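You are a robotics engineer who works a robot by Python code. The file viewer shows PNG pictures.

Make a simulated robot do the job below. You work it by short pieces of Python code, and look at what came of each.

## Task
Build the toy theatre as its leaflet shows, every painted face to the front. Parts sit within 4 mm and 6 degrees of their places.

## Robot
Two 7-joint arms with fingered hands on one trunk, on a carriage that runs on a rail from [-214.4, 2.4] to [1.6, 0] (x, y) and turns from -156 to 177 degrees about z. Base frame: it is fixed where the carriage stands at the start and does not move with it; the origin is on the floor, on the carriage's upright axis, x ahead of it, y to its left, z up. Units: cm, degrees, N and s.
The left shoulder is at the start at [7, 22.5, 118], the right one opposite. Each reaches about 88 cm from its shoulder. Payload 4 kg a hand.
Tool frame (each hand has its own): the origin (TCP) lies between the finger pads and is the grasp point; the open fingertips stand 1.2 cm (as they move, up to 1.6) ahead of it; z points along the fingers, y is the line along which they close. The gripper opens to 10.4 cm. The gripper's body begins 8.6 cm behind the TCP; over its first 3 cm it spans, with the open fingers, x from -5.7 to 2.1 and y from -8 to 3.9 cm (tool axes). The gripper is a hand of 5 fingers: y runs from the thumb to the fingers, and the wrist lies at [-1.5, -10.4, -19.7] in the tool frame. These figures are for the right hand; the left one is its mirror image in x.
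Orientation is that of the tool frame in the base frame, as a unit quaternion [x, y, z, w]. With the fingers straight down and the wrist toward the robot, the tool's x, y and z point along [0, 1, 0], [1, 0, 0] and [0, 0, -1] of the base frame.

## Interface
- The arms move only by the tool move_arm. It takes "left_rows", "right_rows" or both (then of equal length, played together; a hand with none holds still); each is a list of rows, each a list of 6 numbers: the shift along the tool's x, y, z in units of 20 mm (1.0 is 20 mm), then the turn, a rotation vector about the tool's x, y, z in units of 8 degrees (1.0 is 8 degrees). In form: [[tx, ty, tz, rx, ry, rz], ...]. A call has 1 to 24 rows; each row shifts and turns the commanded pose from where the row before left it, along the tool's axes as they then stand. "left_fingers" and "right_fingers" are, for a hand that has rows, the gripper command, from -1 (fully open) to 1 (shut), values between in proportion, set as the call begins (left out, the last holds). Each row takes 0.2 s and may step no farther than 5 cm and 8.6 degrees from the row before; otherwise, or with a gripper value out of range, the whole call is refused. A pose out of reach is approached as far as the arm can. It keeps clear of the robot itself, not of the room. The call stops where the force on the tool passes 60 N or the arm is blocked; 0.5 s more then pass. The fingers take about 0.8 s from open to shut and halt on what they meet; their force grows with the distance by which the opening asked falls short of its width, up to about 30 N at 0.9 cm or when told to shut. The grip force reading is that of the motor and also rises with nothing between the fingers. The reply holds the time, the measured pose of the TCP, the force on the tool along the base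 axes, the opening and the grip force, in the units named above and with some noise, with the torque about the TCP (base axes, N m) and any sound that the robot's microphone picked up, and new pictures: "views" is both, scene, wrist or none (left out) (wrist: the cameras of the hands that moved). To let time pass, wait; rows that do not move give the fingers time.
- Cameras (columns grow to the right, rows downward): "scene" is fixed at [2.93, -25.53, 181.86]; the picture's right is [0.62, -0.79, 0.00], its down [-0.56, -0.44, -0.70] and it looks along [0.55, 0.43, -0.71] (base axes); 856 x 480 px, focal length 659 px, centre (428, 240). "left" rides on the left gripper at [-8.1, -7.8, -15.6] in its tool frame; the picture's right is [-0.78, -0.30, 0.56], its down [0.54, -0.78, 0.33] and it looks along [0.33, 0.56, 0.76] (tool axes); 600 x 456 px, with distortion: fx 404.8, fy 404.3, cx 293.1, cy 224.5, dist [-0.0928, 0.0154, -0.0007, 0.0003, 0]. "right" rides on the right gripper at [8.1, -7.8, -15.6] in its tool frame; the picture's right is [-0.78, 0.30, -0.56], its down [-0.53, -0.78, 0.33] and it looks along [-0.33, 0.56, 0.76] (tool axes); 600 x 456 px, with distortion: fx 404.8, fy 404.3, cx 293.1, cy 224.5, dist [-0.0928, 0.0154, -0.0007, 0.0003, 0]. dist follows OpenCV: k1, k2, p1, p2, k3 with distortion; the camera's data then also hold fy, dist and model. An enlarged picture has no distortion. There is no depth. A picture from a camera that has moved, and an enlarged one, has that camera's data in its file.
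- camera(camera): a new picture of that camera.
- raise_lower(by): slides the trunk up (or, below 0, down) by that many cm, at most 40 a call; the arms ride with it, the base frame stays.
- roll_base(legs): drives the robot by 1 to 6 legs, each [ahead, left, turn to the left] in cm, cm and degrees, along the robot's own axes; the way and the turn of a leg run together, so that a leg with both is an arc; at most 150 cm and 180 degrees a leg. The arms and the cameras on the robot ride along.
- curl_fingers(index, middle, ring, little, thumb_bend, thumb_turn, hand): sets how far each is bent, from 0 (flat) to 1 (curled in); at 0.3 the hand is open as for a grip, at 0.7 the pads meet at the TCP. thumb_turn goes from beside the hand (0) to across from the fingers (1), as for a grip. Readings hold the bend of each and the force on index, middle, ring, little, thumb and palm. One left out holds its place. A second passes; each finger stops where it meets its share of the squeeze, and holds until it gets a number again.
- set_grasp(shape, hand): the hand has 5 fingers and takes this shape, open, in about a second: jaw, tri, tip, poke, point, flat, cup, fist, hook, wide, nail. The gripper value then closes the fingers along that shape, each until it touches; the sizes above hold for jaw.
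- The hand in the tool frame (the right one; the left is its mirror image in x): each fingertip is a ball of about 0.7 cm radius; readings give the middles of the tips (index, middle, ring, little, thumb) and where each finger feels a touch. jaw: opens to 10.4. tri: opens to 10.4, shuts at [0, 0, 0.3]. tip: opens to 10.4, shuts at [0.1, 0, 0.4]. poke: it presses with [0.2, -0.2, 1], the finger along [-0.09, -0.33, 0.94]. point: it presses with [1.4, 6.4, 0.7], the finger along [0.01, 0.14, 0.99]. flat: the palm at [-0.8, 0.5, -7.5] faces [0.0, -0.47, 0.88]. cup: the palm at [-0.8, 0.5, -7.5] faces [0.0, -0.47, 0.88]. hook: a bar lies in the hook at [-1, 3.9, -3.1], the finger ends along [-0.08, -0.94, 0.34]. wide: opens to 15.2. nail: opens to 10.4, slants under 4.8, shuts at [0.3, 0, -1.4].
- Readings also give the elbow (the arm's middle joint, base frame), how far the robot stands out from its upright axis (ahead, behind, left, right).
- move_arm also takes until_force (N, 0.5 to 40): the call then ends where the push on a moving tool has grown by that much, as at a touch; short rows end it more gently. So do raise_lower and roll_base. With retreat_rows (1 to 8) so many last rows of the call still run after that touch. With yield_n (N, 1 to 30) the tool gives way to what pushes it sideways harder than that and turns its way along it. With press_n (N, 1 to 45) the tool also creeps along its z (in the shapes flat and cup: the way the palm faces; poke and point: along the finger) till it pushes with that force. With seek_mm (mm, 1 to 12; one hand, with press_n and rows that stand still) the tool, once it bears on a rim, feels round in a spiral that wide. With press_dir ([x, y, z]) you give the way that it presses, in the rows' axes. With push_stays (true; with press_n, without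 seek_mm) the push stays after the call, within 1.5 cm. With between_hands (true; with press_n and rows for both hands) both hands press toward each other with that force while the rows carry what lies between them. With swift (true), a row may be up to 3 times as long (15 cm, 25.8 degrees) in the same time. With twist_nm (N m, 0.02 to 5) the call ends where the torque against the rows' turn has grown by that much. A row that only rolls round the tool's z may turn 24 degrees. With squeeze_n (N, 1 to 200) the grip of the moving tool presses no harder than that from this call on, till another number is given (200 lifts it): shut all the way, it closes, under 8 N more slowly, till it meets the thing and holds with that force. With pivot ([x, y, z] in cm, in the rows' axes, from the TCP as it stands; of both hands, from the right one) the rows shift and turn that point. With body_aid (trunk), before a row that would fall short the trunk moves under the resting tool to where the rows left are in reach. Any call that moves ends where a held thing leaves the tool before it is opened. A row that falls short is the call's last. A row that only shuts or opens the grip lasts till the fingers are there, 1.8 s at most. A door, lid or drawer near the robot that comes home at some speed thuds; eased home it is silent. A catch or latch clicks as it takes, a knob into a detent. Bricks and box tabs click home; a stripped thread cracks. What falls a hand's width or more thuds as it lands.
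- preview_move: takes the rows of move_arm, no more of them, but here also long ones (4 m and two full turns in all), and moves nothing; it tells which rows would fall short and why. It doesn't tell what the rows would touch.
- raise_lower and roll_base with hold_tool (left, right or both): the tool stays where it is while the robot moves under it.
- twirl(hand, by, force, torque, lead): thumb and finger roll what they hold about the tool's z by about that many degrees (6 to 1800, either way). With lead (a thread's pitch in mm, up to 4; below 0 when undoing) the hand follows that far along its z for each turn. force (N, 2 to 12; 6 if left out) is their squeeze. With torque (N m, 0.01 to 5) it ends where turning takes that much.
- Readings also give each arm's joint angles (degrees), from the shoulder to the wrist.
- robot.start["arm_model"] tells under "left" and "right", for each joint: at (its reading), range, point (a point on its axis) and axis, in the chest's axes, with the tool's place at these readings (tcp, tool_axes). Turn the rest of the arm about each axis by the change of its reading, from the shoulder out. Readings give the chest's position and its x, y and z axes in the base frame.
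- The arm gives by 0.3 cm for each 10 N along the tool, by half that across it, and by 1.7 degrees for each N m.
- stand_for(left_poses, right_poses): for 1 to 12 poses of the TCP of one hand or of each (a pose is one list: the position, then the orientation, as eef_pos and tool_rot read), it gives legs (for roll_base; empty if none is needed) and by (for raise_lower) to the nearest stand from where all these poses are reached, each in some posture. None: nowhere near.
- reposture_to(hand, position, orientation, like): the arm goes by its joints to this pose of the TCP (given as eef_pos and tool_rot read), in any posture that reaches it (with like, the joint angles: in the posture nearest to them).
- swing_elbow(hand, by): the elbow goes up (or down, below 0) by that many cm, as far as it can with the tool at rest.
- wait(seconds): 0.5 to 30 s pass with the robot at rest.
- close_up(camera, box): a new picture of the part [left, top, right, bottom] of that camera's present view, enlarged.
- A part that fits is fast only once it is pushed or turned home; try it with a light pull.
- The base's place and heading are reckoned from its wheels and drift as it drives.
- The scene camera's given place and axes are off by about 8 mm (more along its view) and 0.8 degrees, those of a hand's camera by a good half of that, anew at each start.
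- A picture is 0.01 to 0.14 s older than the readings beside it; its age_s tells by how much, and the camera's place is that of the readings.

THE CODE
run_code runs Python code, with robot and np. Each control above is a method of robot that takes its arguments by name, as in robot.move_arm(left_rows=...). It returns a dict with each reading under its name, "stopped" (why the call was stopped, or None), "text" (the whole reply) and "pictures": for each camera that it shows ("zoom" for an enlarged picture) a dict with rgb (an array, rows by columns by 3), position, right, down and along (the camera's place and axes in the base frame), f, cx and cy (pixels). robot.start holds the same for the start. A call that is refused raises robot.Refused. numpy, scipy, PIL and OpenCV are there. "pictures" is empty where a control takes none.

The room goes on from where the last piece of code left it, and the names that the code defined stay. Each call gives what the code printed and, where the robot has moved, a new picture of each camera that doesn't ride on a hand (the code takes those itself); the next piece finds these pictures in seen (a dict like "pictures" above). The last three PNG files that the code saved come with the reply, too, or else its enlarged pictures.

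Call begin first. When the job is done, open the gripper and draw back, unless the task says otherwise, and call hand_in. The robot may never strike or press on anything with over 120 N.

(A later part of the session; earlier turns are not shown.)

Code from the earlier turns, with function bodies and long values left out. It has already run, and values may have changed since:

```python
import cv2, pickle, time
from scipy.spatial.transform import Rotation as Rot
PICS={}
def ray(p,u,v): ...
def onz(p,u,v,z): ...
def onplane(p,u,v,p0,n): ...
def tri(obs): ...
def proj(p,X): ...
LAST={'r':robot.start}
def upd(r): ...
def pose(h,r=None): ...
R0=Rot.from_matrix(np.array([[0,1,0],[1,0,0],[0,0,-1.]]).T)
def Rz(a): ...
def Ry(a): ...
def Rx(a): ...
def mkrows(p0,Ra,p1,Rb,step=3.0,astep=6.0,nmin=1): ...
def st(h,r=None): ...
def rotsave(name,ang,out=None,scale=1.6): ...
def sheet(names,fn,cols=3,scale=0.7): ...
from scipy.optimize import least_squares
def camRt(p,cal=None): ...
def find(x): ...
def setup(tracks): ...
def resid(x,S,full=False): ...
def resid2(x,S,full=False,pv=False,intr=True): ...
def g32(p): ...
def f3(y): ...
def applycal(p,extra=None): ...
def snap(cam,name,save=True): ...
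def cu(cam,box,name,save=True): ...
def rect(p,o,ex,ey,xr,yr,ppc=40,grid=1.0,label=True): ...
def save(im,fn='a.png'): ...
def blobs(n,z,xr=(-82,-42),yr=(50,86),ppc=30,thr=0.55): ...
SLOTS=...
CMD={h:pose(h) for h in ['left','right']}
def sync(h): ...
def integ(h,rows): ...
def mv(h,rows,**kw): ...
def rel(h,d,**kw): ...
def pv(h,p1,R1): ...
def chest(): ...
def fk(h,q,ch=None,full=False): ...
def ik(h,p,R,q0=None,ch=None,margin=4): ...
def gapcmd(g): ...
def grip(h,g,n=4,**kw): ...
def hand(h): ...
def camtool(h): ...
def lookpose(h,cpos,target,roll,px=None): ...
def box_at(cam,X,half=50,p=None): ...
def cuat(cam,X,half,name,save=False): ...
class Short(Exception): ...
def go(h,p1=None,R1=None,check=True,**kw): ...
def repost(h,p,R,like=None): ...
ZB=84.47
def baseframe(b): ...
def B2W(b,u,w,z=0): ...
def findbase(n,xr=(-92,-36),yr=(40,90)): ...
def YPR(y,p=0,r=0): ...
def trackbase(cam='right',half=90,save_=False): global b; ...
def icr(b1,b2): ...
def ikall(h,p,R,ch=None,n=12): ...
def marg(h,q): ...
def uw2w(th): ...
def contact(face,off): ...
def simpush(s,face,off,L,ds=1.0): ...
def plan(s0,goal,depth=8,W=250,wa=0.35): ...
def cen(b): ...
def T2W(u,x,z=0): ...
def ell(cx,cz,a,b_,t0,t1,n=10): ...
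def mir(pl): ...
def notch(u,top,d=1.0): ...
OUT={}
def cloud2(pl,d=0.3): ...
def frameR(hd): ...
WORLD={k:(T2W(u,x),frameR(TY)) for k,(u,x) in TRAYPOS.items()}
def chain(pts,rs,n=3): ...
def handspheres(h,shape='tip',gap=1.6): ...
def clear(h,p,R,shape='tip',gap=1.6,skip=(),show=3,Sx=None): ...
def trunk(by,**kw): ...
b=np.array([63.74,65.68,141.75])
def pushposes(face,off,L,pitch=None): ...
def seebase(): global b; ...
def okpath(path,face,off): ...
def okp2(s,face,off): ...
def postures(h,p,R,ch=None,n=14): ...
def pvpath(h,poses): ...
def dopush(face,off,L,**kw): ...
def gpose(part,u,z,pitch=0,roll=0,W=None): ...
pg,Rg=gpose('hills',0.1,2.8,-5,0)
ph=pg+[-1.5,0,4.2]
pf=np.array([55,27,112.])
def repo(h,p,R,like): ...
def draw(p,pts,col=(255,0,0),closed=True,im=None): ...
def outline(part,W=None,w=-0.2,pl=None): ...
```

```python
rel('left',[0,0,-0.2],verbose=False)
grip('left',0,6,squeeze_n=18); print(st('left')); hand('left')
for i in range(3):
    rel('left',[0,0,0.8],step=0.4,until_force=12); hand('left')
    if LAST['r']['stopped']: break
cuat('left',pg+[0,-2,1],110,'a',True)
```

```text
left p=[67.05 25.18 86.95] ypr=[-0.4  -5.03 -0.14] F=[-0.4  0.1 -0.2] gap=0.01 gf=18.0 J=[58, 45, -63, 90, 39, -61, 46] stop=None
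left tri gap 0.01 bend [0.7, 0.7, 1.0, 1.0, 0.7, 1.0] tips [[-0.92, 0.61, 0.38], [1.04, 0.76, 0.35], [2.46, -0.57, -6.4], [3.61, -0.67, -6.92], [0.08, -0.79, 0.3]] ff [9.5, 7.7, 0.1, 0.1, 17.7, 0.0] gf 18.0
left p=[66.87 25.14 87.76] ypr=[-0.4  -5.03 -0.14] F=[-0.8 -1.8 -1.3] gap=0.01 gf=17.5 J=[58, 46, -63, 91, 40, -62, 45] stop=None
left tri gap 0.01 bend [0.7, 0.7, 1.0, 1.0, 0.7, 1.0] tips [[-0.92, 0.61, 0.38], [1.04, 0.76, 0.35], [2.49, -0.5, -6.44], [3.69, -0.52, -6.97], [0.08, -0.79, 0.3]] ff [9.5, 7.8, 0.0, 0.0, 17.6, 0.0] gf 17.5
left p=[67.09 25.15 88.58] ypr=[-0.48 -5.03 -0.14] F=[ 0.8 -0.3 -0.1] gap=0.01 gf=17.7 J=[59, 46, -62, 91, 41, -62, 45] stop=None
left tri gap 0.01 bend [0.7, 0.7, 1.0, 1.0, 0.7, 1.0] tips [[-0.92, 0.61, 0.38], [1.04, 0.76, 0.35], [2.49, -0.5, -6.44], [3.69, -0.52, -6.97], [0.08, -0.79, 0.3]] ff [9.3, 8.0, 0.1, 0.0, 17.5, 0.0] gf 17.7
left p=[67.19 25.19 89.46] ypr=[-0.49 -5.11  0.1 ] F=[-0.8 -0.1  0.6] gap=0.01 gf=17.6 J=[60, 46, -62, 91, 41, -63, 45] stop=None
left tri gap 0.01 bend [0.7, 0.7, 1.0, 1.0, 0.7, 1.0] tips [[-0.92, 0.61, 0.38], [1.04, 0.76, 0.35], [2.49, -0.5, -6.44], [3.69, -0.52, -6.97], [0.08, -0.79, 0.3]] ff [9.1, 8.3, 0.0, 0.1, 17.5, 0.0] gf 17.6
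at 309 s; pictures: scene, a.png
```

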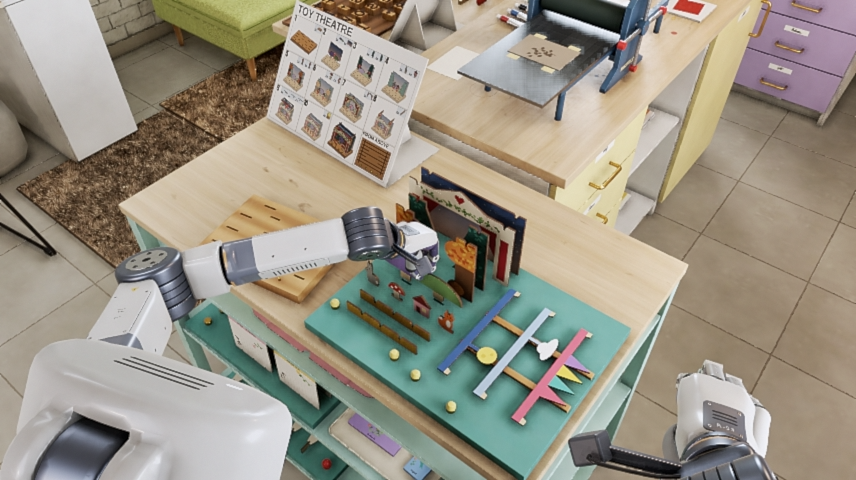

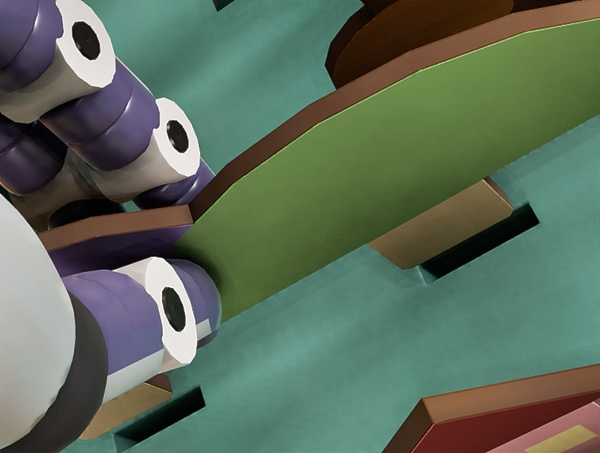

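```python
def inhand(part,p,R):
    o,Rk=WORLD[part]; return R.inv().apply(o-p),R.inv()*Rk
def heldW(h,G,cmd=True):
    p,R=CMD[h] if cmd else pose(h); return p+R.apply(G[0]),R*G[1]
def tcpfor(G,W):
    R=W[1]*G[1].inv(); return W[0]-R.apply(G[0]),R
PLACE={'back':(0,6.75),'hills':(0,4.5),'firL':(-10,2.25),'firR':(10,2.25),'rabbit':(-2.6,0),'house':(2.4,0),'treeL':(-10,-2.25),'treeR':(10,-2.25),'fox':(-4.8,-4.5),'mush':(4.8,-4.5),'pros':(0,-6.75)}
def placeW(part,dz=0,du=0,dw=0): u,w=PLACE[part]; return B2W(b,u+du,w+dw,dz),frameR(b[2])
G=inhand('hills',pg+[0,0,-0.2],Rg); del WORLD['hills']
rel('left',[-1.2,0,0.5],step=0.6,verbose=False); rel('left',[0,0,16],verbose=False)
p1,R1=tcpfor(G,placeW('hills',3.0))
go('left',p1+[0,0,14],R1); go('left',p1,R1)
for cpos in [(44,18,104),(50,14,106),(40,22,102)]:
  for roll in [-20,0,20]:
    p,R=lookpose('right',cpos,B2W(b,0,2,1),roll); q,e=ik('right',p,R,[102, 25, -109, 130, -162, 69, -82]); print(cpos,roll,p,q.round(),round(e,2),clear('right',p,R,'tip',10,show=1))
```

```text
left p=[ 64.1   58.18 104.4 ] ypr=[ 9.59 -4.95 -0.17] F=[0.9 0.2 0.3] gap=0.01 gf=17.8 J=[72, 66, -49, 66, 70, -66, 5] stop=None
left p=[64.37 57.98 90.45] ypr=[ 9.75 -4.95 -0.18] F=[-0.6  0.7 -0.6] gap=0.01 gf=18.6 J=[54, 65, -50, 65, 71, -48, 6] stop=None
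(44, 18, 104) -20 [58.32 30.04 98.11] [  94.   -7. -112.   68. -160.    2. -118.] 0.0 ([(6.99, 'house', [-0.0, -5.8, 0.3])], 94.25)
(44, 18, 104) 0 [57.78 29.05 95.48] [  87.   -4. -108.   69. -160.    4. -107.] 0.0 ([(4.86, 'rail1', [-0.0, -5.8, 0.3])], 91.23)
(44, 18, 104) 20 [56.38 28.54 93.04] [  79.   -1. -102.   71. -160.    8.  -97.] 0.0 ([(2.94, 'rail1', [-0.0, -5.8, 0.3])], 88.95)
(50, 14, 106) -20 [62.22 28.   99.72] [  98.  -10. -121.   53. -160.  -21. -113.] 0.0 ([(6.61, 'house', [-0.0, -5.8, 0.3])], 95.97)
(50, 14, 106) 0 [61.82 26.88 97.12] [  93.   -7. -119.   54. -160.  -20.  -98.] 0.0 ([(3.87, 'house', [-0.0, -5.8, 0.3])], 92.97)
(50, 14, 106) 20 [60.51 26.1  94.7 ] [  89.   -4. -116.   57. -160.  -16.  -85.] 0.0 ([(4.29, 'treeR', [-4.7, 2.0, -7.4])], 90.71)
(40, 22, 102) -20 [55.8  32.26 96.56] [  83.   -8. -100.   73. -160.   20. -131.] 0.0 ([(6.11, 'rail1', [-0.0, -5.8, 0.3])], 92.58)
(40, 22, 102) 0 [55.18 31.41 93.9 ] [  70.   -5.  -89.   74. -160.   23. -129.] 0.0 ([(3.52, 'rail1', [-0.0, -5.8, 0.3])], 89.53)
(40, 22, 102) 20 [53.76 31.13 91.43] [  55.   -5.  -75.   75. -160.   26. -130.] 0.01 ([(4.21, 'rail1', [-0.0, -5.8, 0.3])], 87.22)
at 316 s; pictures: scene
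```

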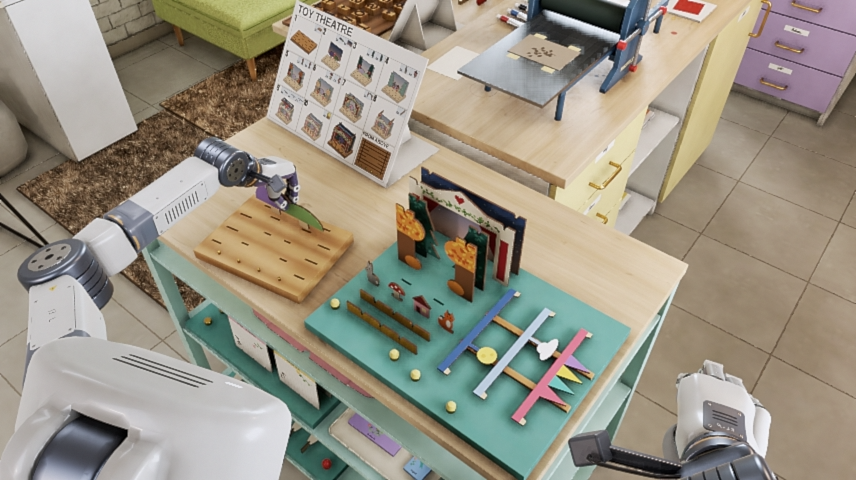

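```python
OBS=lookpose('right',(50,-2,108),B2W(b,0,0,3),-10); print(OBS[0],clear('right',*OBS,'tip',10,show=1))
qo,e=ik('right',*OBS,[98,-5,-115,70,-150,-10,-110]); print(qo,e)
print(pv('right',np.array([46,-14,116.]),YPR(45,-30)))
repo('right',np.array([48,-6,116.]),OBS[1],qo)
go('right',*OBS)
Wp=heldW('left',G); X=Wp[0]+Wp[1].apply([4,0,-1.5])
cuat('right',X,50,'t1'); cuat('left',X,60,'t2'); cuat('scene',X,50,'t3')
TAB=lambda u,wd,L=1.8,c=0.25:[(u-wd/2,0),(u-wd/2,-L+c),(u-wd/2+c,-L),(u+wd/2-c,-L),(u+wd/2,-L+c),(u+wd/2,0)]
def slotpoly(k,bb=None,wd=0.44):
    u,w,L=SLOTS[k]; bb=b if bb is None else bb; return np.array([B2W(bb,u+a*L/2,w+c*wd/2) for a,c in [(-1,-1),(1,-1),(1,1),(-1,1)]])
def over(n,part,Wp,tabs=()):
    im=draw(n,outline(part,Wp))
    for t in tabs: im=draw(n,outline(part,Wp,pl=t),im=im,closed=False)
    for k in SLOTS: im=draw(n,slotpoly(k),(0,0,255),im=im)
    return im
tabs=[TAB(-4,2.4),TAB(4,2.4)]
sheet([over(n,'hills',Wp,tabs) for n in ['t1','t2']],'a.png',2,1); save(over('t3','hills',Wp,tabs),'b.png')
```

```text
[ 60.86  13.19 102.01] ([(9.91, 'fox', [-0.0, -5.8, 0.3])], 97.56)
[  99.41   15.92 -117.52   74.68 -156.81  -29.21 -118.59] 0.00027123999159490346
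['every row is in reach']
right p=[ 48.04  -5.88 116.07] ypr=[ 95.92 -36.56 -14.54] F=[ 0.6  0.3 -0.5] gap=10.4 gf=0.1 J=[137, 49, -136, 111, -159, -36, -109] stop=None
right p=[ 60.81  13.31 101.96] ypr=[ 95.88 -36.57 -14.41] F=[ 0.8  0.4 -0.1] gap=10.4 gf=0.2 J=[102, 15, -121, 75, -150, -30, -122] stop=None
at 322 s; pictures: scene, a.png, b.png
```

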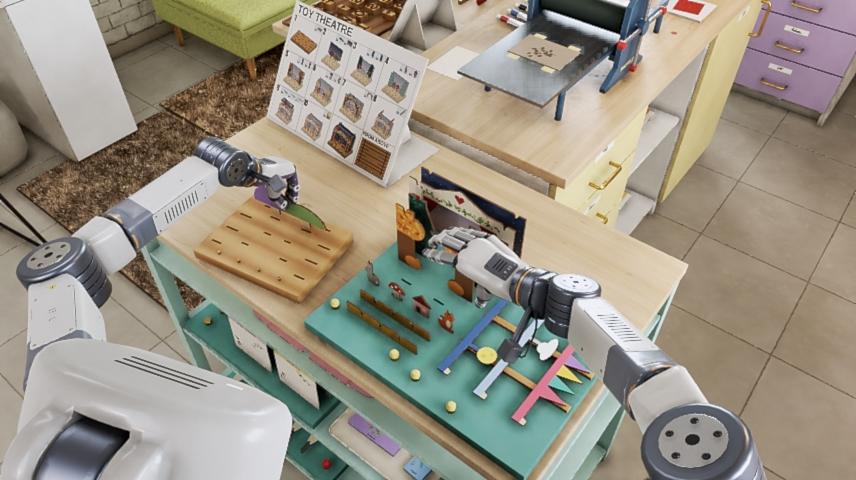

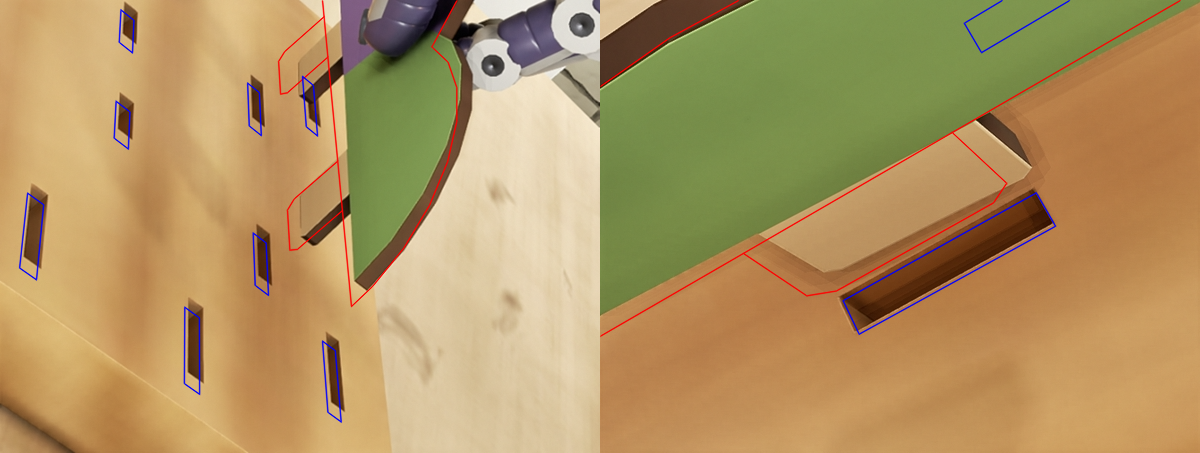

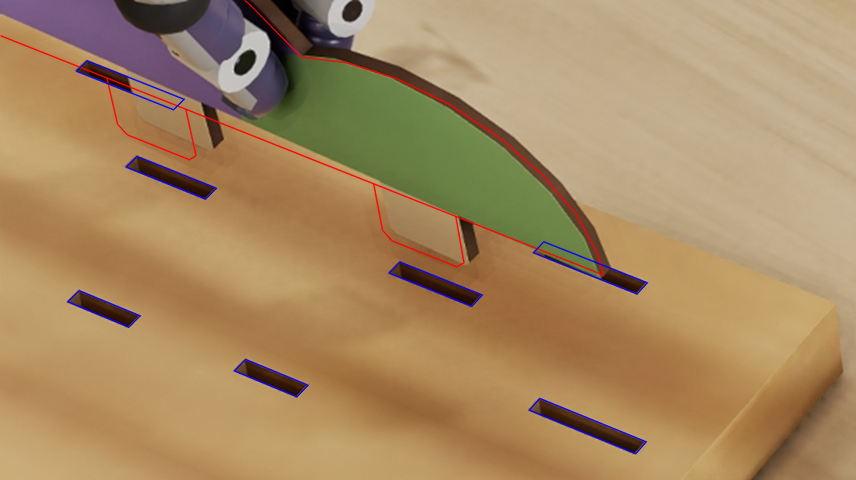

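```python
from scipy.ndimage import map_coordinates, gaussian_filter
TH=0.4; SW=0.44
MODEL={}
def setmodel(part,poly,trust):
    "poly counter-clockwise incl. tabs; trust(u,z)->bool"
    pl=np.array(poly,float)
    if cv2.contourArea(pl.astype(np.float32),True)<0: pl=pl[::-1]
    Pt=[];Tn=[];Nr=[]
    for a_,b_ in zip(pl,np.roll(pl,-1,0)):
        L=np.linalg.norm(b_-a_)
        if L<0.3: continue
        t=(b_-a_)/L
        d=0.12 if L<3.2 else 0.25
        for s_ in np.arange(0.1,L-0.09,d):
            q=a_+t*s_
            if trust(*q): Pt.append(q);Tn.append(t);Nr.append([t[1],-t[0]])
    MODEL[part]=dict(pl=pl,P=np.array(Pt),T=np.array(Tn),N=np.array(Nr))
def inpoly(pl,q):
    x,y=q[:,0][:,None],q[:,1][:,None]; a_=pl;b_=np.roll(pl,-1,0)
    c=((a_[:,1]>y)!=(b_[:,1]>y))&(x<(b_[:,0]-a_[:,0])*(y-a_[:,1])/(b_[:,1]-a_[:,1]+1e-12)+a_[:,0]); return c.sum(1)%2==1
def hidden(X,cpos,parts,spheres,eps=0.02):
    D=cpos-X; Ln=np.linalg.norm(D,axis=1); D=D/Ln[:,None]; hid=np.zeros(len(X),bool)
    for k,(o,Rk) in parts.items():
        pl=MODEL[k]['pl'] if k in MODEL else (np.array(OUT[k],float) if k in OUT else None)
        if pl is None: continue
        x=Rk.inv().apply(X-o); d=Rk.inv().apply(D)
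        for w in (-TH/2,0,TH/2):
            t=(w-x[:,1])/d[:,1]; q=(x+t[:,None]*d)[:,[0,2]]
            hid|=(t>0.05)&(t<Ln)&inpoly(pl,q)
    if spheres is not None and len(spheres):
        V=spheres[None,:,:3]-X[:,None]; t=np.einsum('nmk,nk->nm',V,D); d2=(V**2).sum(2)-t**2
        far=np.linalg.norm(spheres[:,:3]-cpos,axis=1)>spheres[:,3]+1.5
        hid|=((d2<(spheres[:,3]+0.2)**2)&(t>-0.2)&(t<Ln[:,None])&far).any(1)
    return hid
def u3(q,w): return np.c_[q[:,0],np.full(len(q),w),q[:,1]]
def partedges(part,Wp,cpos):
    m=MODEL[part]; o,Rk=Wp; cl=Rk.inv().apply(cpos-o); sg=-1 if cl[1]<0 else 1
    Pf=u3(m['P'],sg*TH/2);Pb=u3(m['P'],-sg*TH/2);T_=u3(m['T'],0);N_=u3(m['N'],0)
    dv=cl-Pb;dv/=np.linalg.norm(dv,axis=1)[:,None]; vis=(dv*N_).sum(1)>0.12
    return np.r_[Pf,Pb[vis]],np.r_[T_,T_[vis]]
def slotedges():
    Pt=[];Tn=[]
    for u,w,L in SLOTS.values():
        for s_ in np.arange(-L/2+0.15,L/2-0.1,0.2): Pt+=[(u+s_,w-SW/2,0),(u+s_,w+SW/2,0)];Tn+=[(1,0,0),(-1,0,0)]
        for s_ in (-0.1,0,0.1): Pt+=[(u+L/2,w+s_,0),(u-L/2,w+s_,0)];Tn+=[(0,1,0),(0,-1,0)]
    return np.array(Pt,float),np.array(Tn,float)
SE=slotedges()
def pcam(p,d):
    q=dict(p); Rm=np.array([p['right'],p['down'],p['along']]).T; c=np.array(p['position'])
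    if p['cam']!='scene' and 'tcp' in p:
        dR=Rot.from_rotvec(np.radians(d[3:6])); c=p['tcp']+dR.apply(c-p['tcp'])+d[:3]; Rm=dR.as_matrix()@Rm
    else: c=c+d[:3]; Rm=Rot.from_rotvec(np.radians(d[3:6])).as_matrix()@Rm
    q['position']=c;q['right'],q['down'],q['along']=Rm.T; return q
def gradim(p,s=1.0):
    k='g%.1f'%s
    if k not in p:
        im=np.sqrt(p['rgb'].astype(np.float32)/255+0.02); p[k]=[gaussian_filter(im,(s,s,0),order=o) for o in ((0,1,0),(1,0,0))]
    return p[k]
def profile(p,X,T,rad):
    uv=proj(p,X); t=proj(p,X+0.05*T)-uv; t/=np.linalg.norm(t,axis=1)[:,None]+1e-9; n=np.c_[t[:,1],-t[:,0]]
    s=np.arange(-np.ceil(rad),np.ceil(rad)+0.1,0.5); Q=uv[:,None]+s[None,:,None]*n[:,None]-0.5
    gx,gy=gradim(p); H,W_=gx.shape[:2]
    mx=Q[...,0].astype(np.float32);my=Q[...,1].astype(np.float32)
    g=cv2.remap(gx,mx,my,cv2.INTER_LINEAR)*n[:,None,0:1]+cv2.remap(gy,mx,my,cv2.INTER_LINEAR)*n[:,None,1:2]
    ok=(uv[:,0]>4)&(uv[:,0]<W_-4)&(uv[:,1]>4)&(uv[:,1]<H-4)
    return uv,n,s,g,ok
def match(p,X,T,rad,polar=False,thr=0.008):
    uv,n,s,g,ok=profile(p,X,T,rad)
    a=np.maximum(-g.sum(2)/1.7,0) if polar else np.linalg.norm(g,axis=2)
    pk=np.zeros_like(a,bool);pk[:,1:-1]=(a[:,1:-1]>a[:,:-2])&(a[:,1:-1]>=a[:,2:])
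    sc=np.sqrt(a)*pk*np.exp(-0.5*(s/(0.6*rad))**2); i=np.clip(sc.argmax(1),1,len(s)-2); r_=np.arange(len(i))
    a0,a1,a2=a[r_,i-1],a[r_,i],a[r_,i+1]; off=s[i]+0.25*np.clip((a0-a2)/(a0-2*a1+a2-1e-9),-1,1)
    ok&=(a1>thr)&(sc.max(1)>0)
    return uv+off[:,None]*n,n,ok,np.clip(a1/0.04,0.2,1)
def score(p,X,T,polar=False,s=1.0):
    uv=proj(p,X); t=proj(p,X+0.05*T)-uv; t/=np.linalg.norm(t,axis=1)[:,None]+1e-9; n=np.c_[t[:,1],-t[:,0]]
    gx,gy=gradim(p,s); mx=(uv[:,0:1]-0.5).astype(np.float32);my=(uv[:,1:2]-0.5).astype(np.float32)
    g=cv2.remap(gx,mx,my,cv2.INTER_LINEAR)[:,0]*n[:,0:1]+cv2.remap(gy,mx,my,cv2.INTER_LINEAR)[:,0]*n[:,1:2]
    a=np.maximum(-g.sum(1)/1.7,0) if polar else np.linalg.norm(g,axis=1)
    return np.minimum(a*s,0.05).sum()
def ppc(p,X): return p['f']/np.linalg.norm(np.array(X)-p['position'])
def wsph(h,shape,gap=0.0):
    p,R=pose(h); Sx=handspheres(h,shape,gap); return np.c_[R.apply(Sx[:,:3])+p,Sx[:,3]]
def regcam(n,bb,parts,sph,edges=None):
    "shift a view so that the base's slots fit"
    p=PICS[n]; X=frameR(bb[2]).apply(SE[0])+B2W(bb,0,0);T=frameR(bb[2]).apply(SE[1])
    v=~hidden(X,p['position'],parts,sph); uv=proj(p,X);H,W_=p['rgb'].shape[:2]; v&=(uv[:,0]>0)&(uv[:,0]<W_)&(uv[:,1]>0)&(uv[:,1]<H)
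    X,T=X[v],T[v]
    if len(X)<12: return None
    k=ppc(p,X.mean(0)); rad=int(np.ceil(0.35*k)); stp=max(1,rad//8); best=(-1,0,0)
    for du in range(-rad,rad+1,stp):
        for dv in range(-rad,rad+1,stp):
            q=dict(p);q['cx']=p['cx']+du;q['cy']=p['cy']+dv; gradim(p,1.5); q['g1.5']=p['g1.5']; s_=score(q,X,T,True,1.5)*np.exp(-0.5*(du*du+dv*dv)/(1.6*rad)**2)
            if s_>best[0]: best=(s_,du,dv)
    return -(best[1]*p['right']+best[2]*p['down'])/k,X,T
Wp=heldW('left',G); SPH=wsph('left','tri')
for n in ['t1','t2','t3']:
    r_=regcam(n,b,{'hills':Wp},SPH); print(n,r_[0],len(r_[1]))
cuat('left',X if False else Wp[0]+Wp[1].apply([4.2,0.2,-1]),50,'t2b')
save(np.hstack([rect('t2b',Wp[0]+Wp[1].apply([0,0.05,0]),Wp[1].apply([1,0,0]),Wp[1].apply([0,0.087,-1])*-1,(2,6.4),(-2.6,0.6),130,0.5),rect('t3',Wp[0]+Wp[1].apply([0,0.05,0]),Wp[1].apply([1,0,0]),Wp[1].apply([0,0.087,-1])*-1,(2,6.4),(-2.6,0.6),130,0.5)]))
```

```text
t1 [ 0.02 -0.05 -0.2 ] 236
t2 [-0.03 -0.01 -0.03] 28
t3 [ 0.02 -0.02  0.  ] 173
at 322 s; pictures: a.png
```

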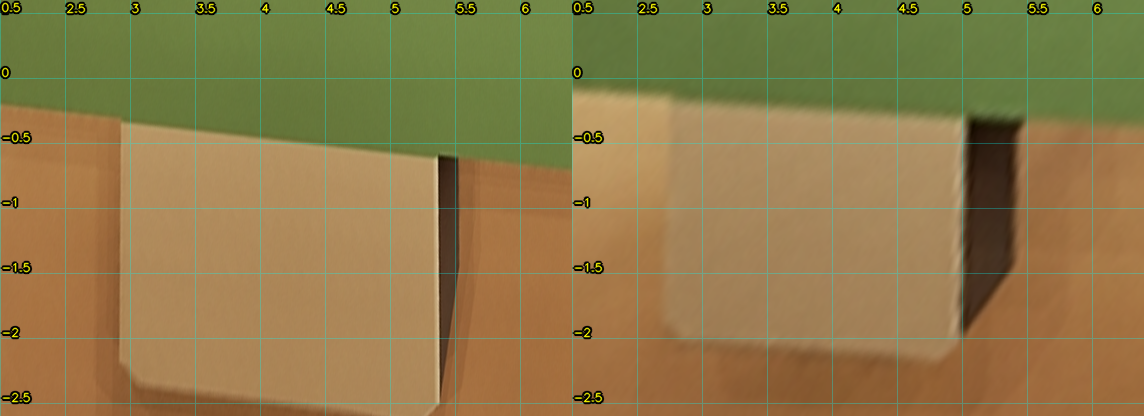

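```python
TL=1.8;TC=0.14
def withtabs(pl,tabs):
    "insert tabs into the bottom edge(s) z=0 that run left to right"
    pl=[tuple(q) for q in pl]
    if cv2.contourArea(np.array(pl,np.float32),True)<0: pl=pl[::-1]
    out=[]
    for a_,b_ in zip(pl,pl[1:]+pl[:1]):
        out.append(a_)
        if abs(a_[1])<1e-6 and abs(b_[1])<1e-6:
            for u,wd in sorted(tabs):
                if a_[0]<u<b_[0]: out+=TAB(u,wd,TL,TC)
    return out
setmodel('hills',withtabs(OUT['hills'],[(-4,2.4),(4,2.4)]),lambda u,z:z<0.01)
def perturb(Wp,d,piv):
    o,Rk=Wp; Rn=Rk*Rot.from_rotvec(np.radians(d[3:6])); return o+Rk.apply(piv+d[:3])-Rn.apply(piv),Rn
def fitpart(part,W0,views,sph,piv=(0,0,0),search=True,sig=(0.15,0.15,0.15,4,2,4),rads=(0.16,0.1,0.06,0.05),others=None,free_base=True,extra=None):
    piv=np.array(piv,float); others={k:v for k,v in (WORLD if others is None else others).items() if k!=part}
    allp=dict(others); allp[part]=W0
    V=[]
    for n in views:
        r_=regcam(n,b,allp,sph); V.append(dict(p=PICS[n],d=np.r_[r_[0] if r_ else np.zeros(3),0,0,0]))
    d=np.zeros(6); bb=np.array(b,float)
    def vis(v,Wp):
        q=pcam(v['p'],v['d']); Xl,Tl=partedges(part,Wp,q['position']); X=Wp[0]+Wp[1].apply(Xl)
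        al=dict(others); al[part]=Wp
        k=~hidden(X,q['position'],al,sph)&(X[:,2]>ZB+0.03); return q,Xl[k],Tl[k],al
    if search:
        for v in V: gradim(v['p'],2.5);gradim(v['p'],1.0)
        E=[vis(v,W0) for v in V]
        def tot(dd,s):
            Wp=perturb(W0,dd,piv); return sum(score(q,Wp[0]+Wp[1].apply(Xl),Wp[1].apply(Tl),False,s) for q,Xl,Tl,_ in E if len(Xl))
        from scipy.optimize import differential_evolution as de
        sg=np.array(sig); res=de(lambda dd:-tot(dd,2.5)*np.exp(-0.03*((dd/sg)**2).sum()),[(-2*s_,2*s_) for s_ in sg],popsize=14,maxiter=60,tol=0.003,seed=1,polish=False); d=res.x
    for rad in rads:
        Wp=perturb(W0,d,piv); ob=[]
        for v in V:
            gradim(v['p']); q,Xl,Tl,al=vis(v,Wp); k=ppc(q,Wp[0]); o_={}
            if len(Xl):
                uv,nn,ok,wt=match(q,Wp[0]+Wp[1].apply(Xl),Wp[1].apply(Tl),max(2.5,rad*k)); o_['part']=(Xl[ok],uv[ok],nn[ok],wt[ok])
            X=frameR(bb[2]).apply(SE[0])+B2W(bb,0,0); m_=~hidden(X,q['position'],al,sph)
            if m_.sum():
                uv,nn,ok,wt=match(q,X[m_],frameR(bb[2]).apply(SE[1][m_]),max(2.5,rad*k),True); o_['slot']=(SE[0][m_][ok],uv[ok],nn[ok],wt[ok])
            o_['k']=k; ob.append(o_)
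        def f(x,rep=False):
            Wp=perturb(W0,x[:6],piv); bx=np.array(b)+x[6:9]; out=[];info=[]
            for i,(v,o_) in enumerate(zip(V,ob)):
                dv=x[9+6*i:15+6*i]; q=pcam(v['p'],dv); inf=[]
                for key,(oo,RR) in (('part',Wp),('slot',(B2W(bx,0,0),frameR(bx[2])))):
                    if key in o_ and len(o_[key][0]):
                        Xl,uv,nn,wt=o_[key]; e=((proj(q,oo+RR.apply(Xl))-uv)*nn).sum(1)/o_['k']; out.append(e*wt/0.015); inf.append(f"{key} {len(e)} {np.median(np.abs(e))*10:.2f}mm")
                out.append(dv/(np.array([.05,.05,.05,.02,.02,.02]) if v['p']['cam']=='scene' else np.array([.1,.1,.1,.15,.15,.15]))*0.9); info.append(inf)
            out.append(x[:6]/np.array(sig)*0.9); out.append(x[6:9]/np.array([.2,.2,.5])*(1 if free_base else 20))
            return info if rep else np.concatenate(out)
        x0=np.r_[d,bb-np.array(b),np.concatenate([v['d'] for v in V])]
        s_=least_squares(f,x0,loss='soft_l1',max_nfev=15); d=s_.x[:6]; bb=np.array(b)+s_.x[6:9]
        for i,v in enumerate(V): v['d']=s_.x[9+6*i:15+6*i]
    Wp=perturb(W0,d,piv)
    print('fit d',d,'base',bb,f(s_.x,True))
    return Wp,bb,[pcam(v['p'],v['d']) for v in V]
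def overlay(q,part,Wp,bb,sph=None):
    im=q['rgb'].copy(); Xl,Tl=partedges(part,Wp,q['position']); X=Wp[0]+Wp[1].apply(Xl)
    al=dict(WORLD);al[part]=Wp; k=~hidden(X,q['position'],al,sph)&(X[:,2]>ZB)
    for uv in proj(q,X[k]): cv2.circle(im,tuple(((uv-0.5)*16).round().astype(int).tolist()),14,(255,0,0),-1,cv2.LINE_AA,4)
    X=frameR(bb[2]).apply(SE[0])+B2W(bb,0,0); k=~hidden(X,q['position'],al,sph)
    for uv in proj(q,X[k]):
        if abs(uv).max()<3000: cv2.circle(im,tuple(((uv-0.5)*16).round().astype(int).tolist()),12,(0,255,255),-1,cv2.LINE_AA,4)
    return im
def relerr(part,Wp,bb,at=(0,0,-TL)):
    u,w=PLACE[part][:2]; Rb=frameR(bb[2]); e=Rb.inv().apply(Wp[0]+Wp[1].apply(at)-B2W(bb,u,w)); return e,np.degrees((Rb.inv()*Wp[1]).as_rotvec())
t0=time.time()
Wf,bb,Q=fitpart('hills',Wp,['t1','t2','t3'],SPH,piv=(0.1,0,2.6)); print(relerr('hills',Wf,bb),time.time()-t0)
sheet([overlay(q,'hills',Wf,bb,SPH) for q in Q[:2]],'a.png',2,1)
```

```text
fit d [ 0.22 -0.09  0.26  2.73 -1.3  -3.35] base [59.78 57.46  9.68] [['part 149 0.07mm', 'slot 216 0.03mm'], ['part 65 0.01mm', 'slot 28 0.07mm'], ['part 159 0.08mm', 'slot 173 0.03mm']]
(array([0.36, 0.16, 1.46]), array([ 2.73, -1.3 , -3.32])) 2.8738536834716797
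at 322 s; pictures: a.png
```

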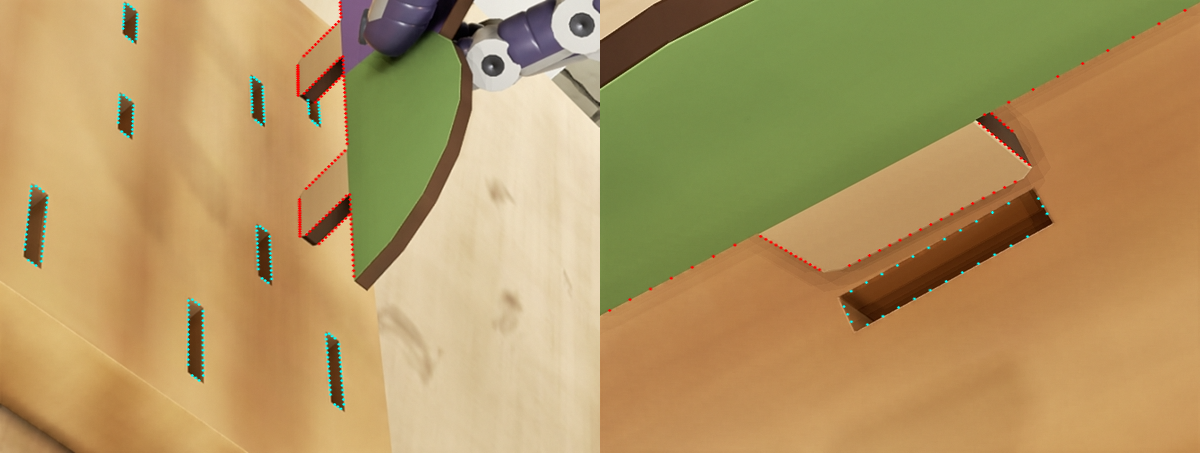

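```python
b=bb.copy()
def regrasp_est(h,Wf):
    p,R=CMD[h]; return R.inv().apply(Wf[0]-p),R.inv()*Wf[1]
def measure(part,h='left',shape='tri',at=(0,0,-1.0),own=None,search=False,halves=(50,60,50),cams=None,piv=(0,0,0),show=True,**kw):
    global b,G,Wf,Q
    Wp=heldW(h,G); X=Wp[0]+Wp[1].apply(at); Xo=X if own is None else Wp[0]+Wp[1].apply(own)
    o='right' if h=='left' else 'left'; names_=[]
    for cam,XX,hf in ((o,X,halves[0]),(h,Xo,halves[1]),('scene',X,halves[2])):
        if cams and cam not in cams: continue
        cuat(cam,XX,hf,'m_'+cam); names_.append('m_'+cam)
    sph=wsph(h,shape)
    Wf,bb,Q=fitpart(part,Wp,names_,sph,piv=piv,search=search,**kw); b=bb.copy(); G=regrasp_est(h,Wf)
    if part in PLACE: print('tab err (u,w,z), rot',*relerr(part,Wf,bb))
    if show: sheet([overlay(q,part,Wf,bb,sph)[:453,(128 if q['cam']=='scene' else 0):][:,:600] for q in Q],'a.png',3,0.8)
    else: save(np.zeros((8,8,3),np.uint8),'a.png')
G=regrasp_est('left',Wf)
go('left',*tcpfor(G,placeW('hills',TL+0.4)),step=0.5,astep=1.5); upd(robot.wait(seconds=0.5))
measure('hills',own=(4,0,-1.2),at=(1,0,-1))
```

```text
left p=[64.19 58.43 89.34] ypr=[13.05 -2.35  1.28] F=[0.3 0.3 0.3] gap=0.01 gf=18.5 J=[58, 64, -55, 64, 68, -50, 11] stop=None
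fit d [ 0.01  0.    0.04  0.26 -0.19  0.13] base [59.79 57.51  9.74] [['part 155 0.07mm', 'slot 225 0.04mm'], ['part 65 0.02mm', 'slot 16 0.02mm'], ['part 160 0.05mm', 'slot 155 0.03mm']]
tab err (u,w,z), rot [ 0.07 -0.01  0.44] [ 0.26 -0.19  0.07]
at 323 s; pictures: scene, a.png
```

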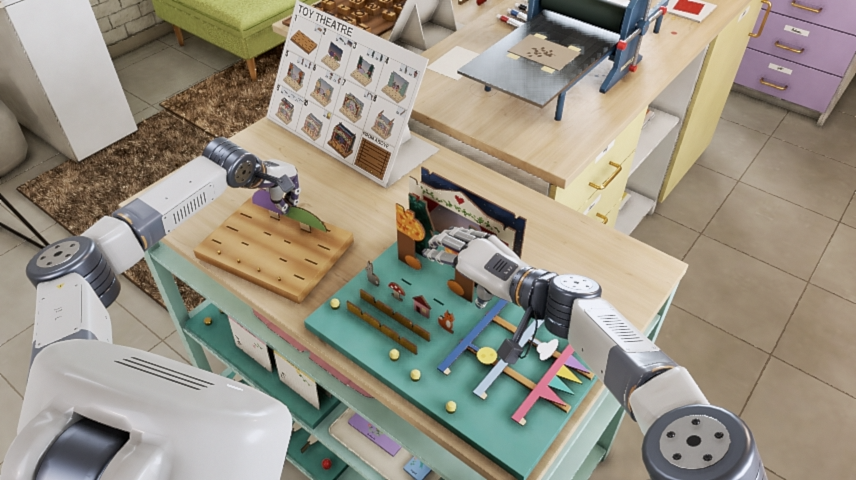

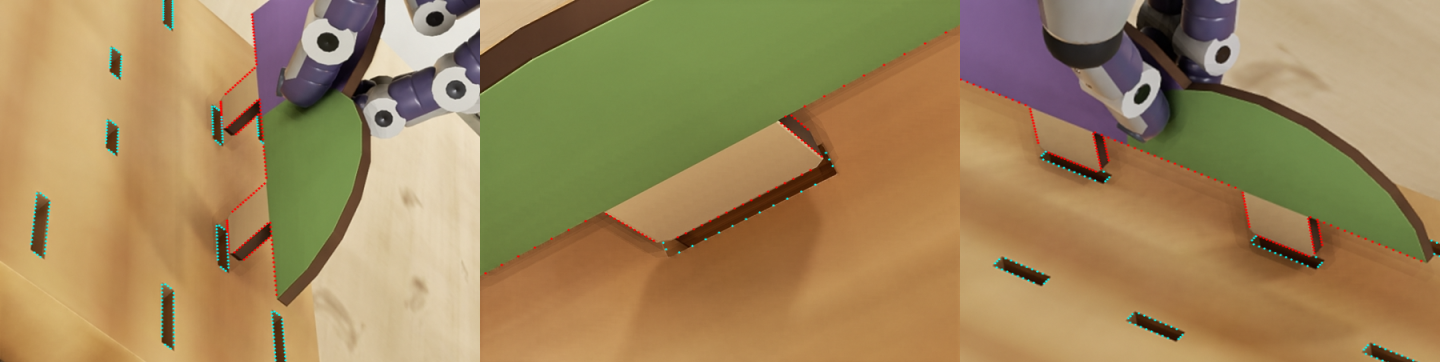

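```python
def depth(part,h='left'):
    Wp=heldW(h,G,cmd=False); return round(float(Wp[0][2]-ZB),2)
go('left',*tcpfor(G,placeW('hills',TL+0.25)),step=0.3,verbose=False)
r=go('left',*tcpfor(G,placeW('hills',TL-0.6)),step=0.15,until_force=3); print('shoulder height',depth('hills'))
if not r['stopped']:
    r=go('left',*tcpfor(G,placeW('hills',-0.3)),step=0.2,until_force=5); print('shoulder height',depth('hills'))
measure('hills',own=(4,0,0),at=(1,0,0))
```

```text
left p=[64.22 58.41 88.41] ypr=[12.88 -1.99  1.73] F=[ 0.1 -1.2  0.2] gap=0.01 gf=17.6 J=[57, 64, -55, 63, 67, -50, 11] stop=None
shoulder height 1.25
left p=[64.24 58.26 87.17] ypr=[12.88 -2.36  1.45] F=[2.  0.3 4. ] gap=0.01 gf=18.1 J=[56, 63, -55, 62, 67, -48, 11] stop=None
shoulder height 0.01
fit d [0. 0. 0. 0. 0. 0.] base [59.78 57.47  9.74] [['slot 192 0.06mm'], ['slot 11 0.00mm'], ['slot 154 0.04mm']]
tab err (u,w,z), rot [-0.03  0.02 -2.1 ] [ 0.   -0.   -0.01]
at 327 s; pictures: scene, a.png
```

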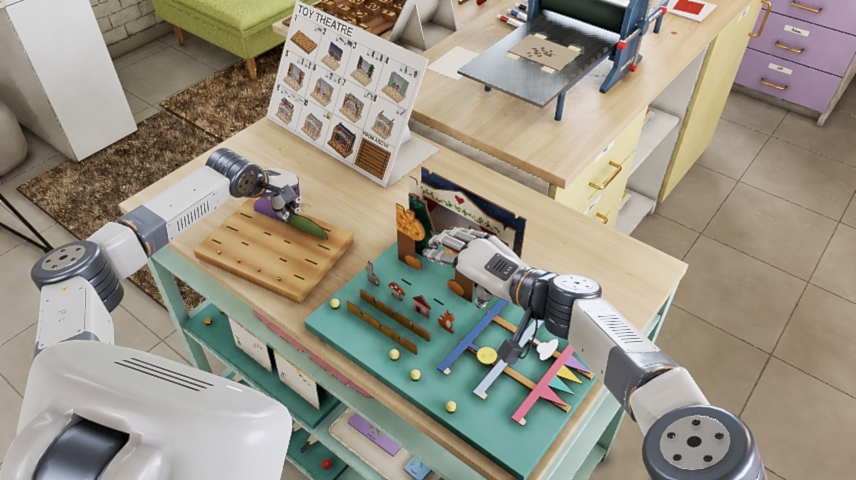

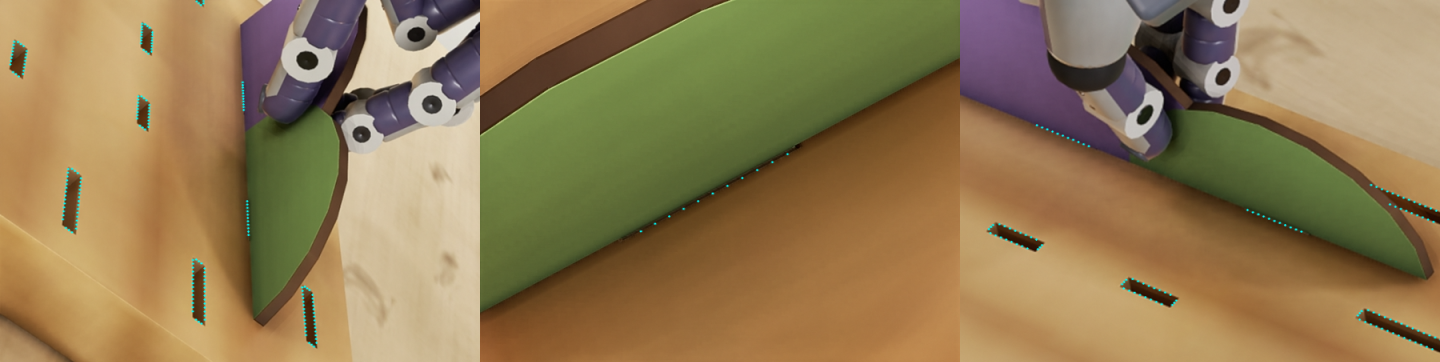

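```python
def release(h,part,gap=1.6,up=8,relief=0.22):
    rel(h,[0,0,relief],verbose=False); grip(h,gap,5)
    WORLD[part]=placeW(part) if part in PLACE else heldW(h,G)
    rel(h,[0,0,min(up,2.5)],step=0.8,until_force=3,verbose=False)
    if up>2.5 and not LAST['r']['stopped']: rel(h,[0,0,up-2.5],verbose=False)
    print(st(h))
release('left','hills',up=20)
PARK_R=(np.array([48,-14,112.]),OBS[1]); go('right',*PARK_R)
setmodel('back',withtabs(OUT['back'],[(-7,3.0),(7,3.0)]),lambda u,z:True)
setmodel('pros',withtabs(OUT['pros'],[(-10.35,2.4),(10.35,2.4)]),lambda u,z:abs(u)>8.5)
for k,sg in (('firL',1),('firR',-1),('treeL',1),('treeR',-1)):
    setmodel(k,withtabs(OUT[k],[(0,3.0)]),lambda u,z,sg=sg:(u*sg<2.0 and (z<0.01 or z>13.9 or u*sg<0)) or z<0)
def gpose(part,u,z,pitch=-2,roll=0,yaw=3,W=None):
    o,Rk=W or WORLD[part]
    R=Rk*frameR(0).inv()*Rx(roll)*Rz(yaw)*Ry(pitch)*R0
    return o+Rk.apply([u,0,z])-R.apply([0,0,0.36]),R
for u in [0,1,-1]:
  for pitch in [-2,0]:
    p,R=gpose('back',u,14.0,pitch); print(u,pitch,[clear('left',p,R,'tri',g,['back'],1)[0][0] for g in (1.2,0)],ik('left',p,R,[60,46,-65,60,41,-60,46]))
print(pvpath('left',[(np.array([62,30,112.]),R),(p+[0,0,8],R),(p,R)]))
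```

```text
left p=[ 64.22  58.46 107.1 ] ypr=[13.04 -2.06  1.64] F=[-0.3  0.2  0.5] gap=1.56 gf=0.1 J=[78, 64, -51, 64, 66, -73, 7] stop=None
right p=[ 48.21 -13.88 112.06] ypr=[ 95.7  -36.58 -14.59] F=[-0.6 -0.2  0.4] gap=10.4 gf=0.1 J=[139, 58, -146, 109, -164, -46, -113] stop=None
0 -2 [(-0.24, 'pros', [0.0, -3.0, -4.1]), (0.02, 'pros', [0.0, -2.6, -4.1])] (array([ 81.65,  18.41, -60.49,  35.74,  52.12, -61.09,  17.73]), np.float64(0.002014182561874973))
0 0 [(-0.07, 'pros', [0.0, -2.7, -2.9]), (0.2, 'pros', [0.0, -2.6, -4.1])] (array([ 83.01,  15.98, -59.55,  30.4 ,  52.92, -61.96,  14.64]), np.float64(0.0027813339703075227))
1 -2 [(-0.19, 'pros', [0.0, -2.7, -2.9]), (0.22, 'pros', [0.0, -2.3, -2.9])] (array([ 81.66,  17.73, -60.85,  36.14,  51.63, -61.34,  18.96]), np.float64(0.001951303955416033))
1 0 [(-0.06, 'pros', [0.0, -2.7, -2.9]), (0.34, 'pros', [0.0, -2.3, -2.9])] (array([ 82.98,  15.35, -59.92,  30.89,  52.48, -62.2 ,  15.89]), np.float64(0.0026798342103522927))
-1 -2 [(-0.19, 'pros', [0.0, -2.7, -2.9]), (0.21, 'pros', [0.0, -2.6, -4.1])] (array([ 81.66,  19.04, -60.11,  35.22,  52.63, -60.83,  16.44]), np.float64(0.002093176265873446))
-1 0 [(-0.07, 'pros', [0.0, -2.7, -2.9]), (0.33, 'pros', [0.0, -2.3, -2.9])] (array([ 83.07,  16.56, -59.15,  29.77,  53.36, -61.71,  13.3 ]), np.float64(0.0029142373960857723))
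every row is in reach
at 336 s; pictures: scene
```

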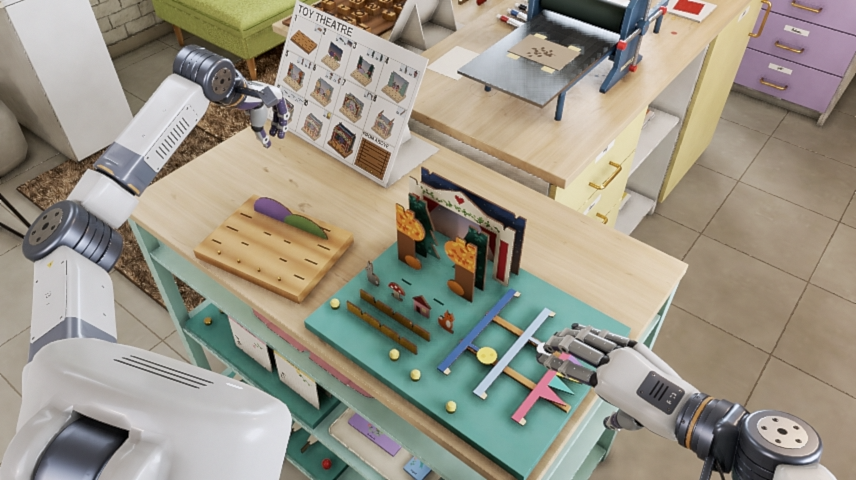

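```python
grip('left',1.3)
pg,Rg=gpose('back',0.3,14.0,-1)
go('left',[60,34,114],Rg); go('left',pg+[0,0,7],Rg,verbose=False); go('left',pg+[0.2,0,4],Rg,step=1,until_force=3)
def seetray(part,h='left',at=(0,0,13),hs=(150,70),shape='tri',gap=1.3,cams=None,sig=(0.1,0.08,0.03,0.7,0.2,0.4),show=True):
    o,Rk=WORLD[part]; X=o+Rk.apply(at); ns=[]
    for cam,hf in zip(cams or (h,'scene'),hs): cuat(cam,X,hf,'m_'+cam); ns.append('m_'+cam)
    sph=wsph(h,shape,gap)
    Wn,_,Q=fitpart(part,WORLD[part],ns,sph,search=False,sig=sig,rads=(0.2,0.12,0.08,0.05),free_base=False)
    if show: sheet([overlay(q,part,Wn,b,sph)[:453,(128 if q['cam']=='scene' else 0):][:,:600] for q in Q],'a.png',3,1)
    WORLD[part]=Wn
seetray('back',at=(4,0,13),hs=(190,80))
```

```text
left p=[ 59.93  33.99 113.94] ypr=[ 2.43 -1.22  0.22] F=[-0.4 -0.8  0. ] gap=1.28 gf=0.1 J=[82, 57, -51, 97, 66, -92, 34] stop=None
left p=[ 82.32  24.9  102.34] ypr=[ 2.43 -1.13 -0.02] F=[-0.2 -0.2 -0.2] gap=1.28 gf=0.1 J=[86, 16, -58, 31, 52, -65, 15] stop=None
fit d [ 0.13 -0.01  0.02  0.37  0.12 -0.02] base [59.78 57.47  9.74] [['part 57 0.11mm'], ['part 335 0.04mm']]
at 343 s; pictures: scene, a.png
```

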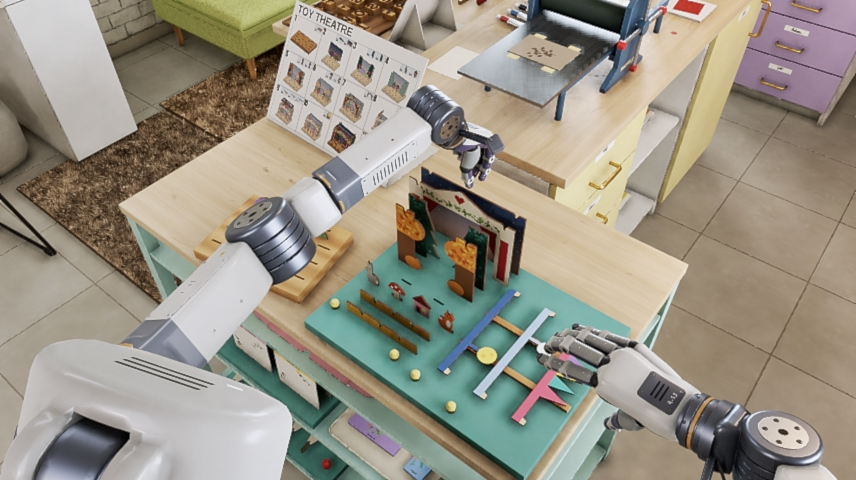

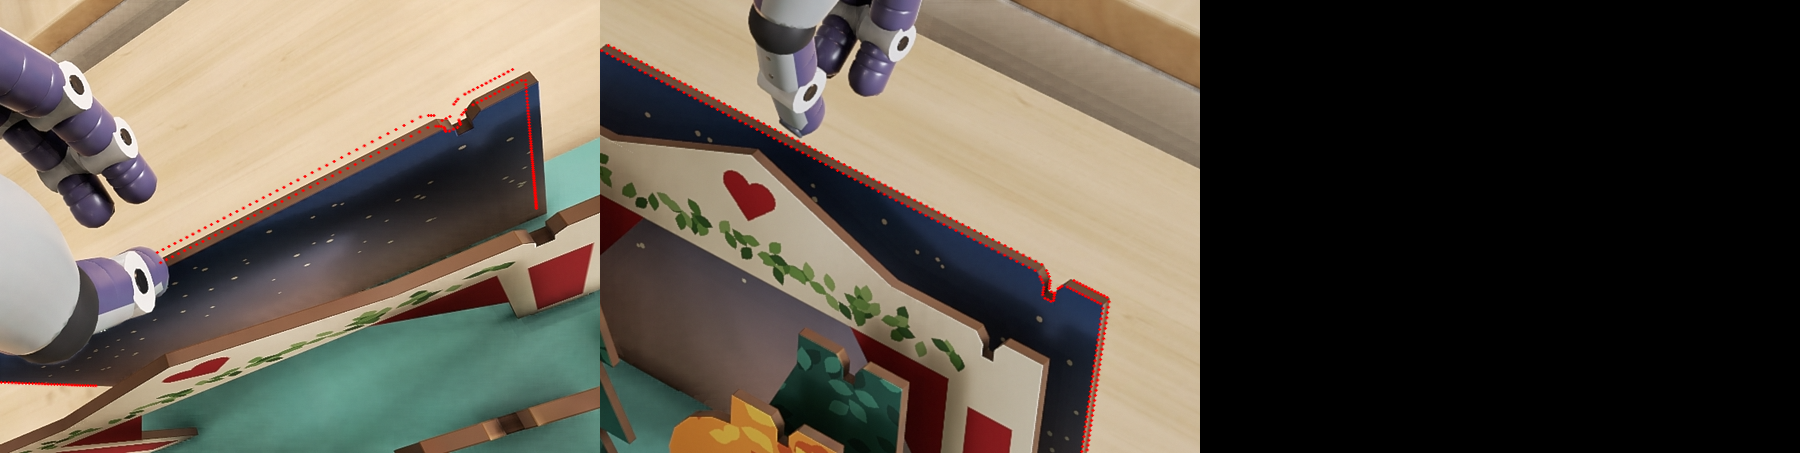

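```python
def regpart(n,part,Wp,sph,rng_=0.7):
    p=PICS[n]; Xl,Tl=partedges(part,Wp,p['position']); X=Wp[0]+Wp[1].apply(Xl);T=Wp[1].apply(Tl); al=dict(WORLD);al[part]=Wp
    v=~hidden(X,p['position'],al,sph)&(X[:,2]>ZB); X,T=X[v],T[v]; gradim(p,1.5); dist=np.linalg.norm(X-p['position'],axis=1); k=p['f']/np.median(dist)
    best=(-1,None); g=np.arange(-rng_,rng_+0.01,0.05)
    for a_ in g:
        for c_ in g:
            d=a_*p['right']+c_*p['down']; s_=score(p,X+d,T,False,1.5)*np.exp(-0.5*(a_*a_+c_*c_)/(2*rng_)**2)
            if s_>best[0]: best=(s_,d)
    return best[1]
sph=wsph('left','tri',1.3)
d=regpart('m_left','back',WORLD['back'],sph); print(d)
Wn,_,Q=fitpart('back',(WORLD['back'][0]+d,WORLD['back'][1]),['m_left'],sph,search=False,sig=(0.3,0.3,0.3,1,0.3,0.5),rads=(0.1,0.08,0.05),free_base=False)
print('own',Wn[0]+Wn[1].apply([0,0,15]),'scene',WORLD['back'][0]+WORLD['back'][1].apply([0,0,15]),Q[0]['position']-PICS['m_left']['position'])
def drawtips(n,h,im=None):
    p=PICS[n]; im=p['rgb'].copy() if im is None else im; pp,R=pose(h)
    for t in LAST['r'][h+'_fingertips']:
        X=pp+R.apply(t); uv=proj(p,X)[0]; cv2.circle(im,tuple(((uv-0.5)*16).round().astype(int).tolist()),int(16*0.72*p['f']/((X-p['position'])@p['along'])),(0,255,0),1,cv2.LINE_AA,4)
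    return im
cuat('scene',pose('left')[0],50,'t')
sheet([drawtips('m_left','left',overlay(Q[0],'back',Wn,b,sph)),drawtips('t','left')[:453,128:728]],'a.png',2,1)
```

```text
[-0.04 -0.12 -0.09]
fit d [-0.02 -0.19  0.19 -0.39 -0.08 -0.15] base [59.78 57.47  9.74] [['part 219 0.05mm']]
own [81.92 24.96 99.15] scene [82.04 25.04 99.05] [ 0.01 -0.01 -0.02]
at 343 s; pictures: a.png
```

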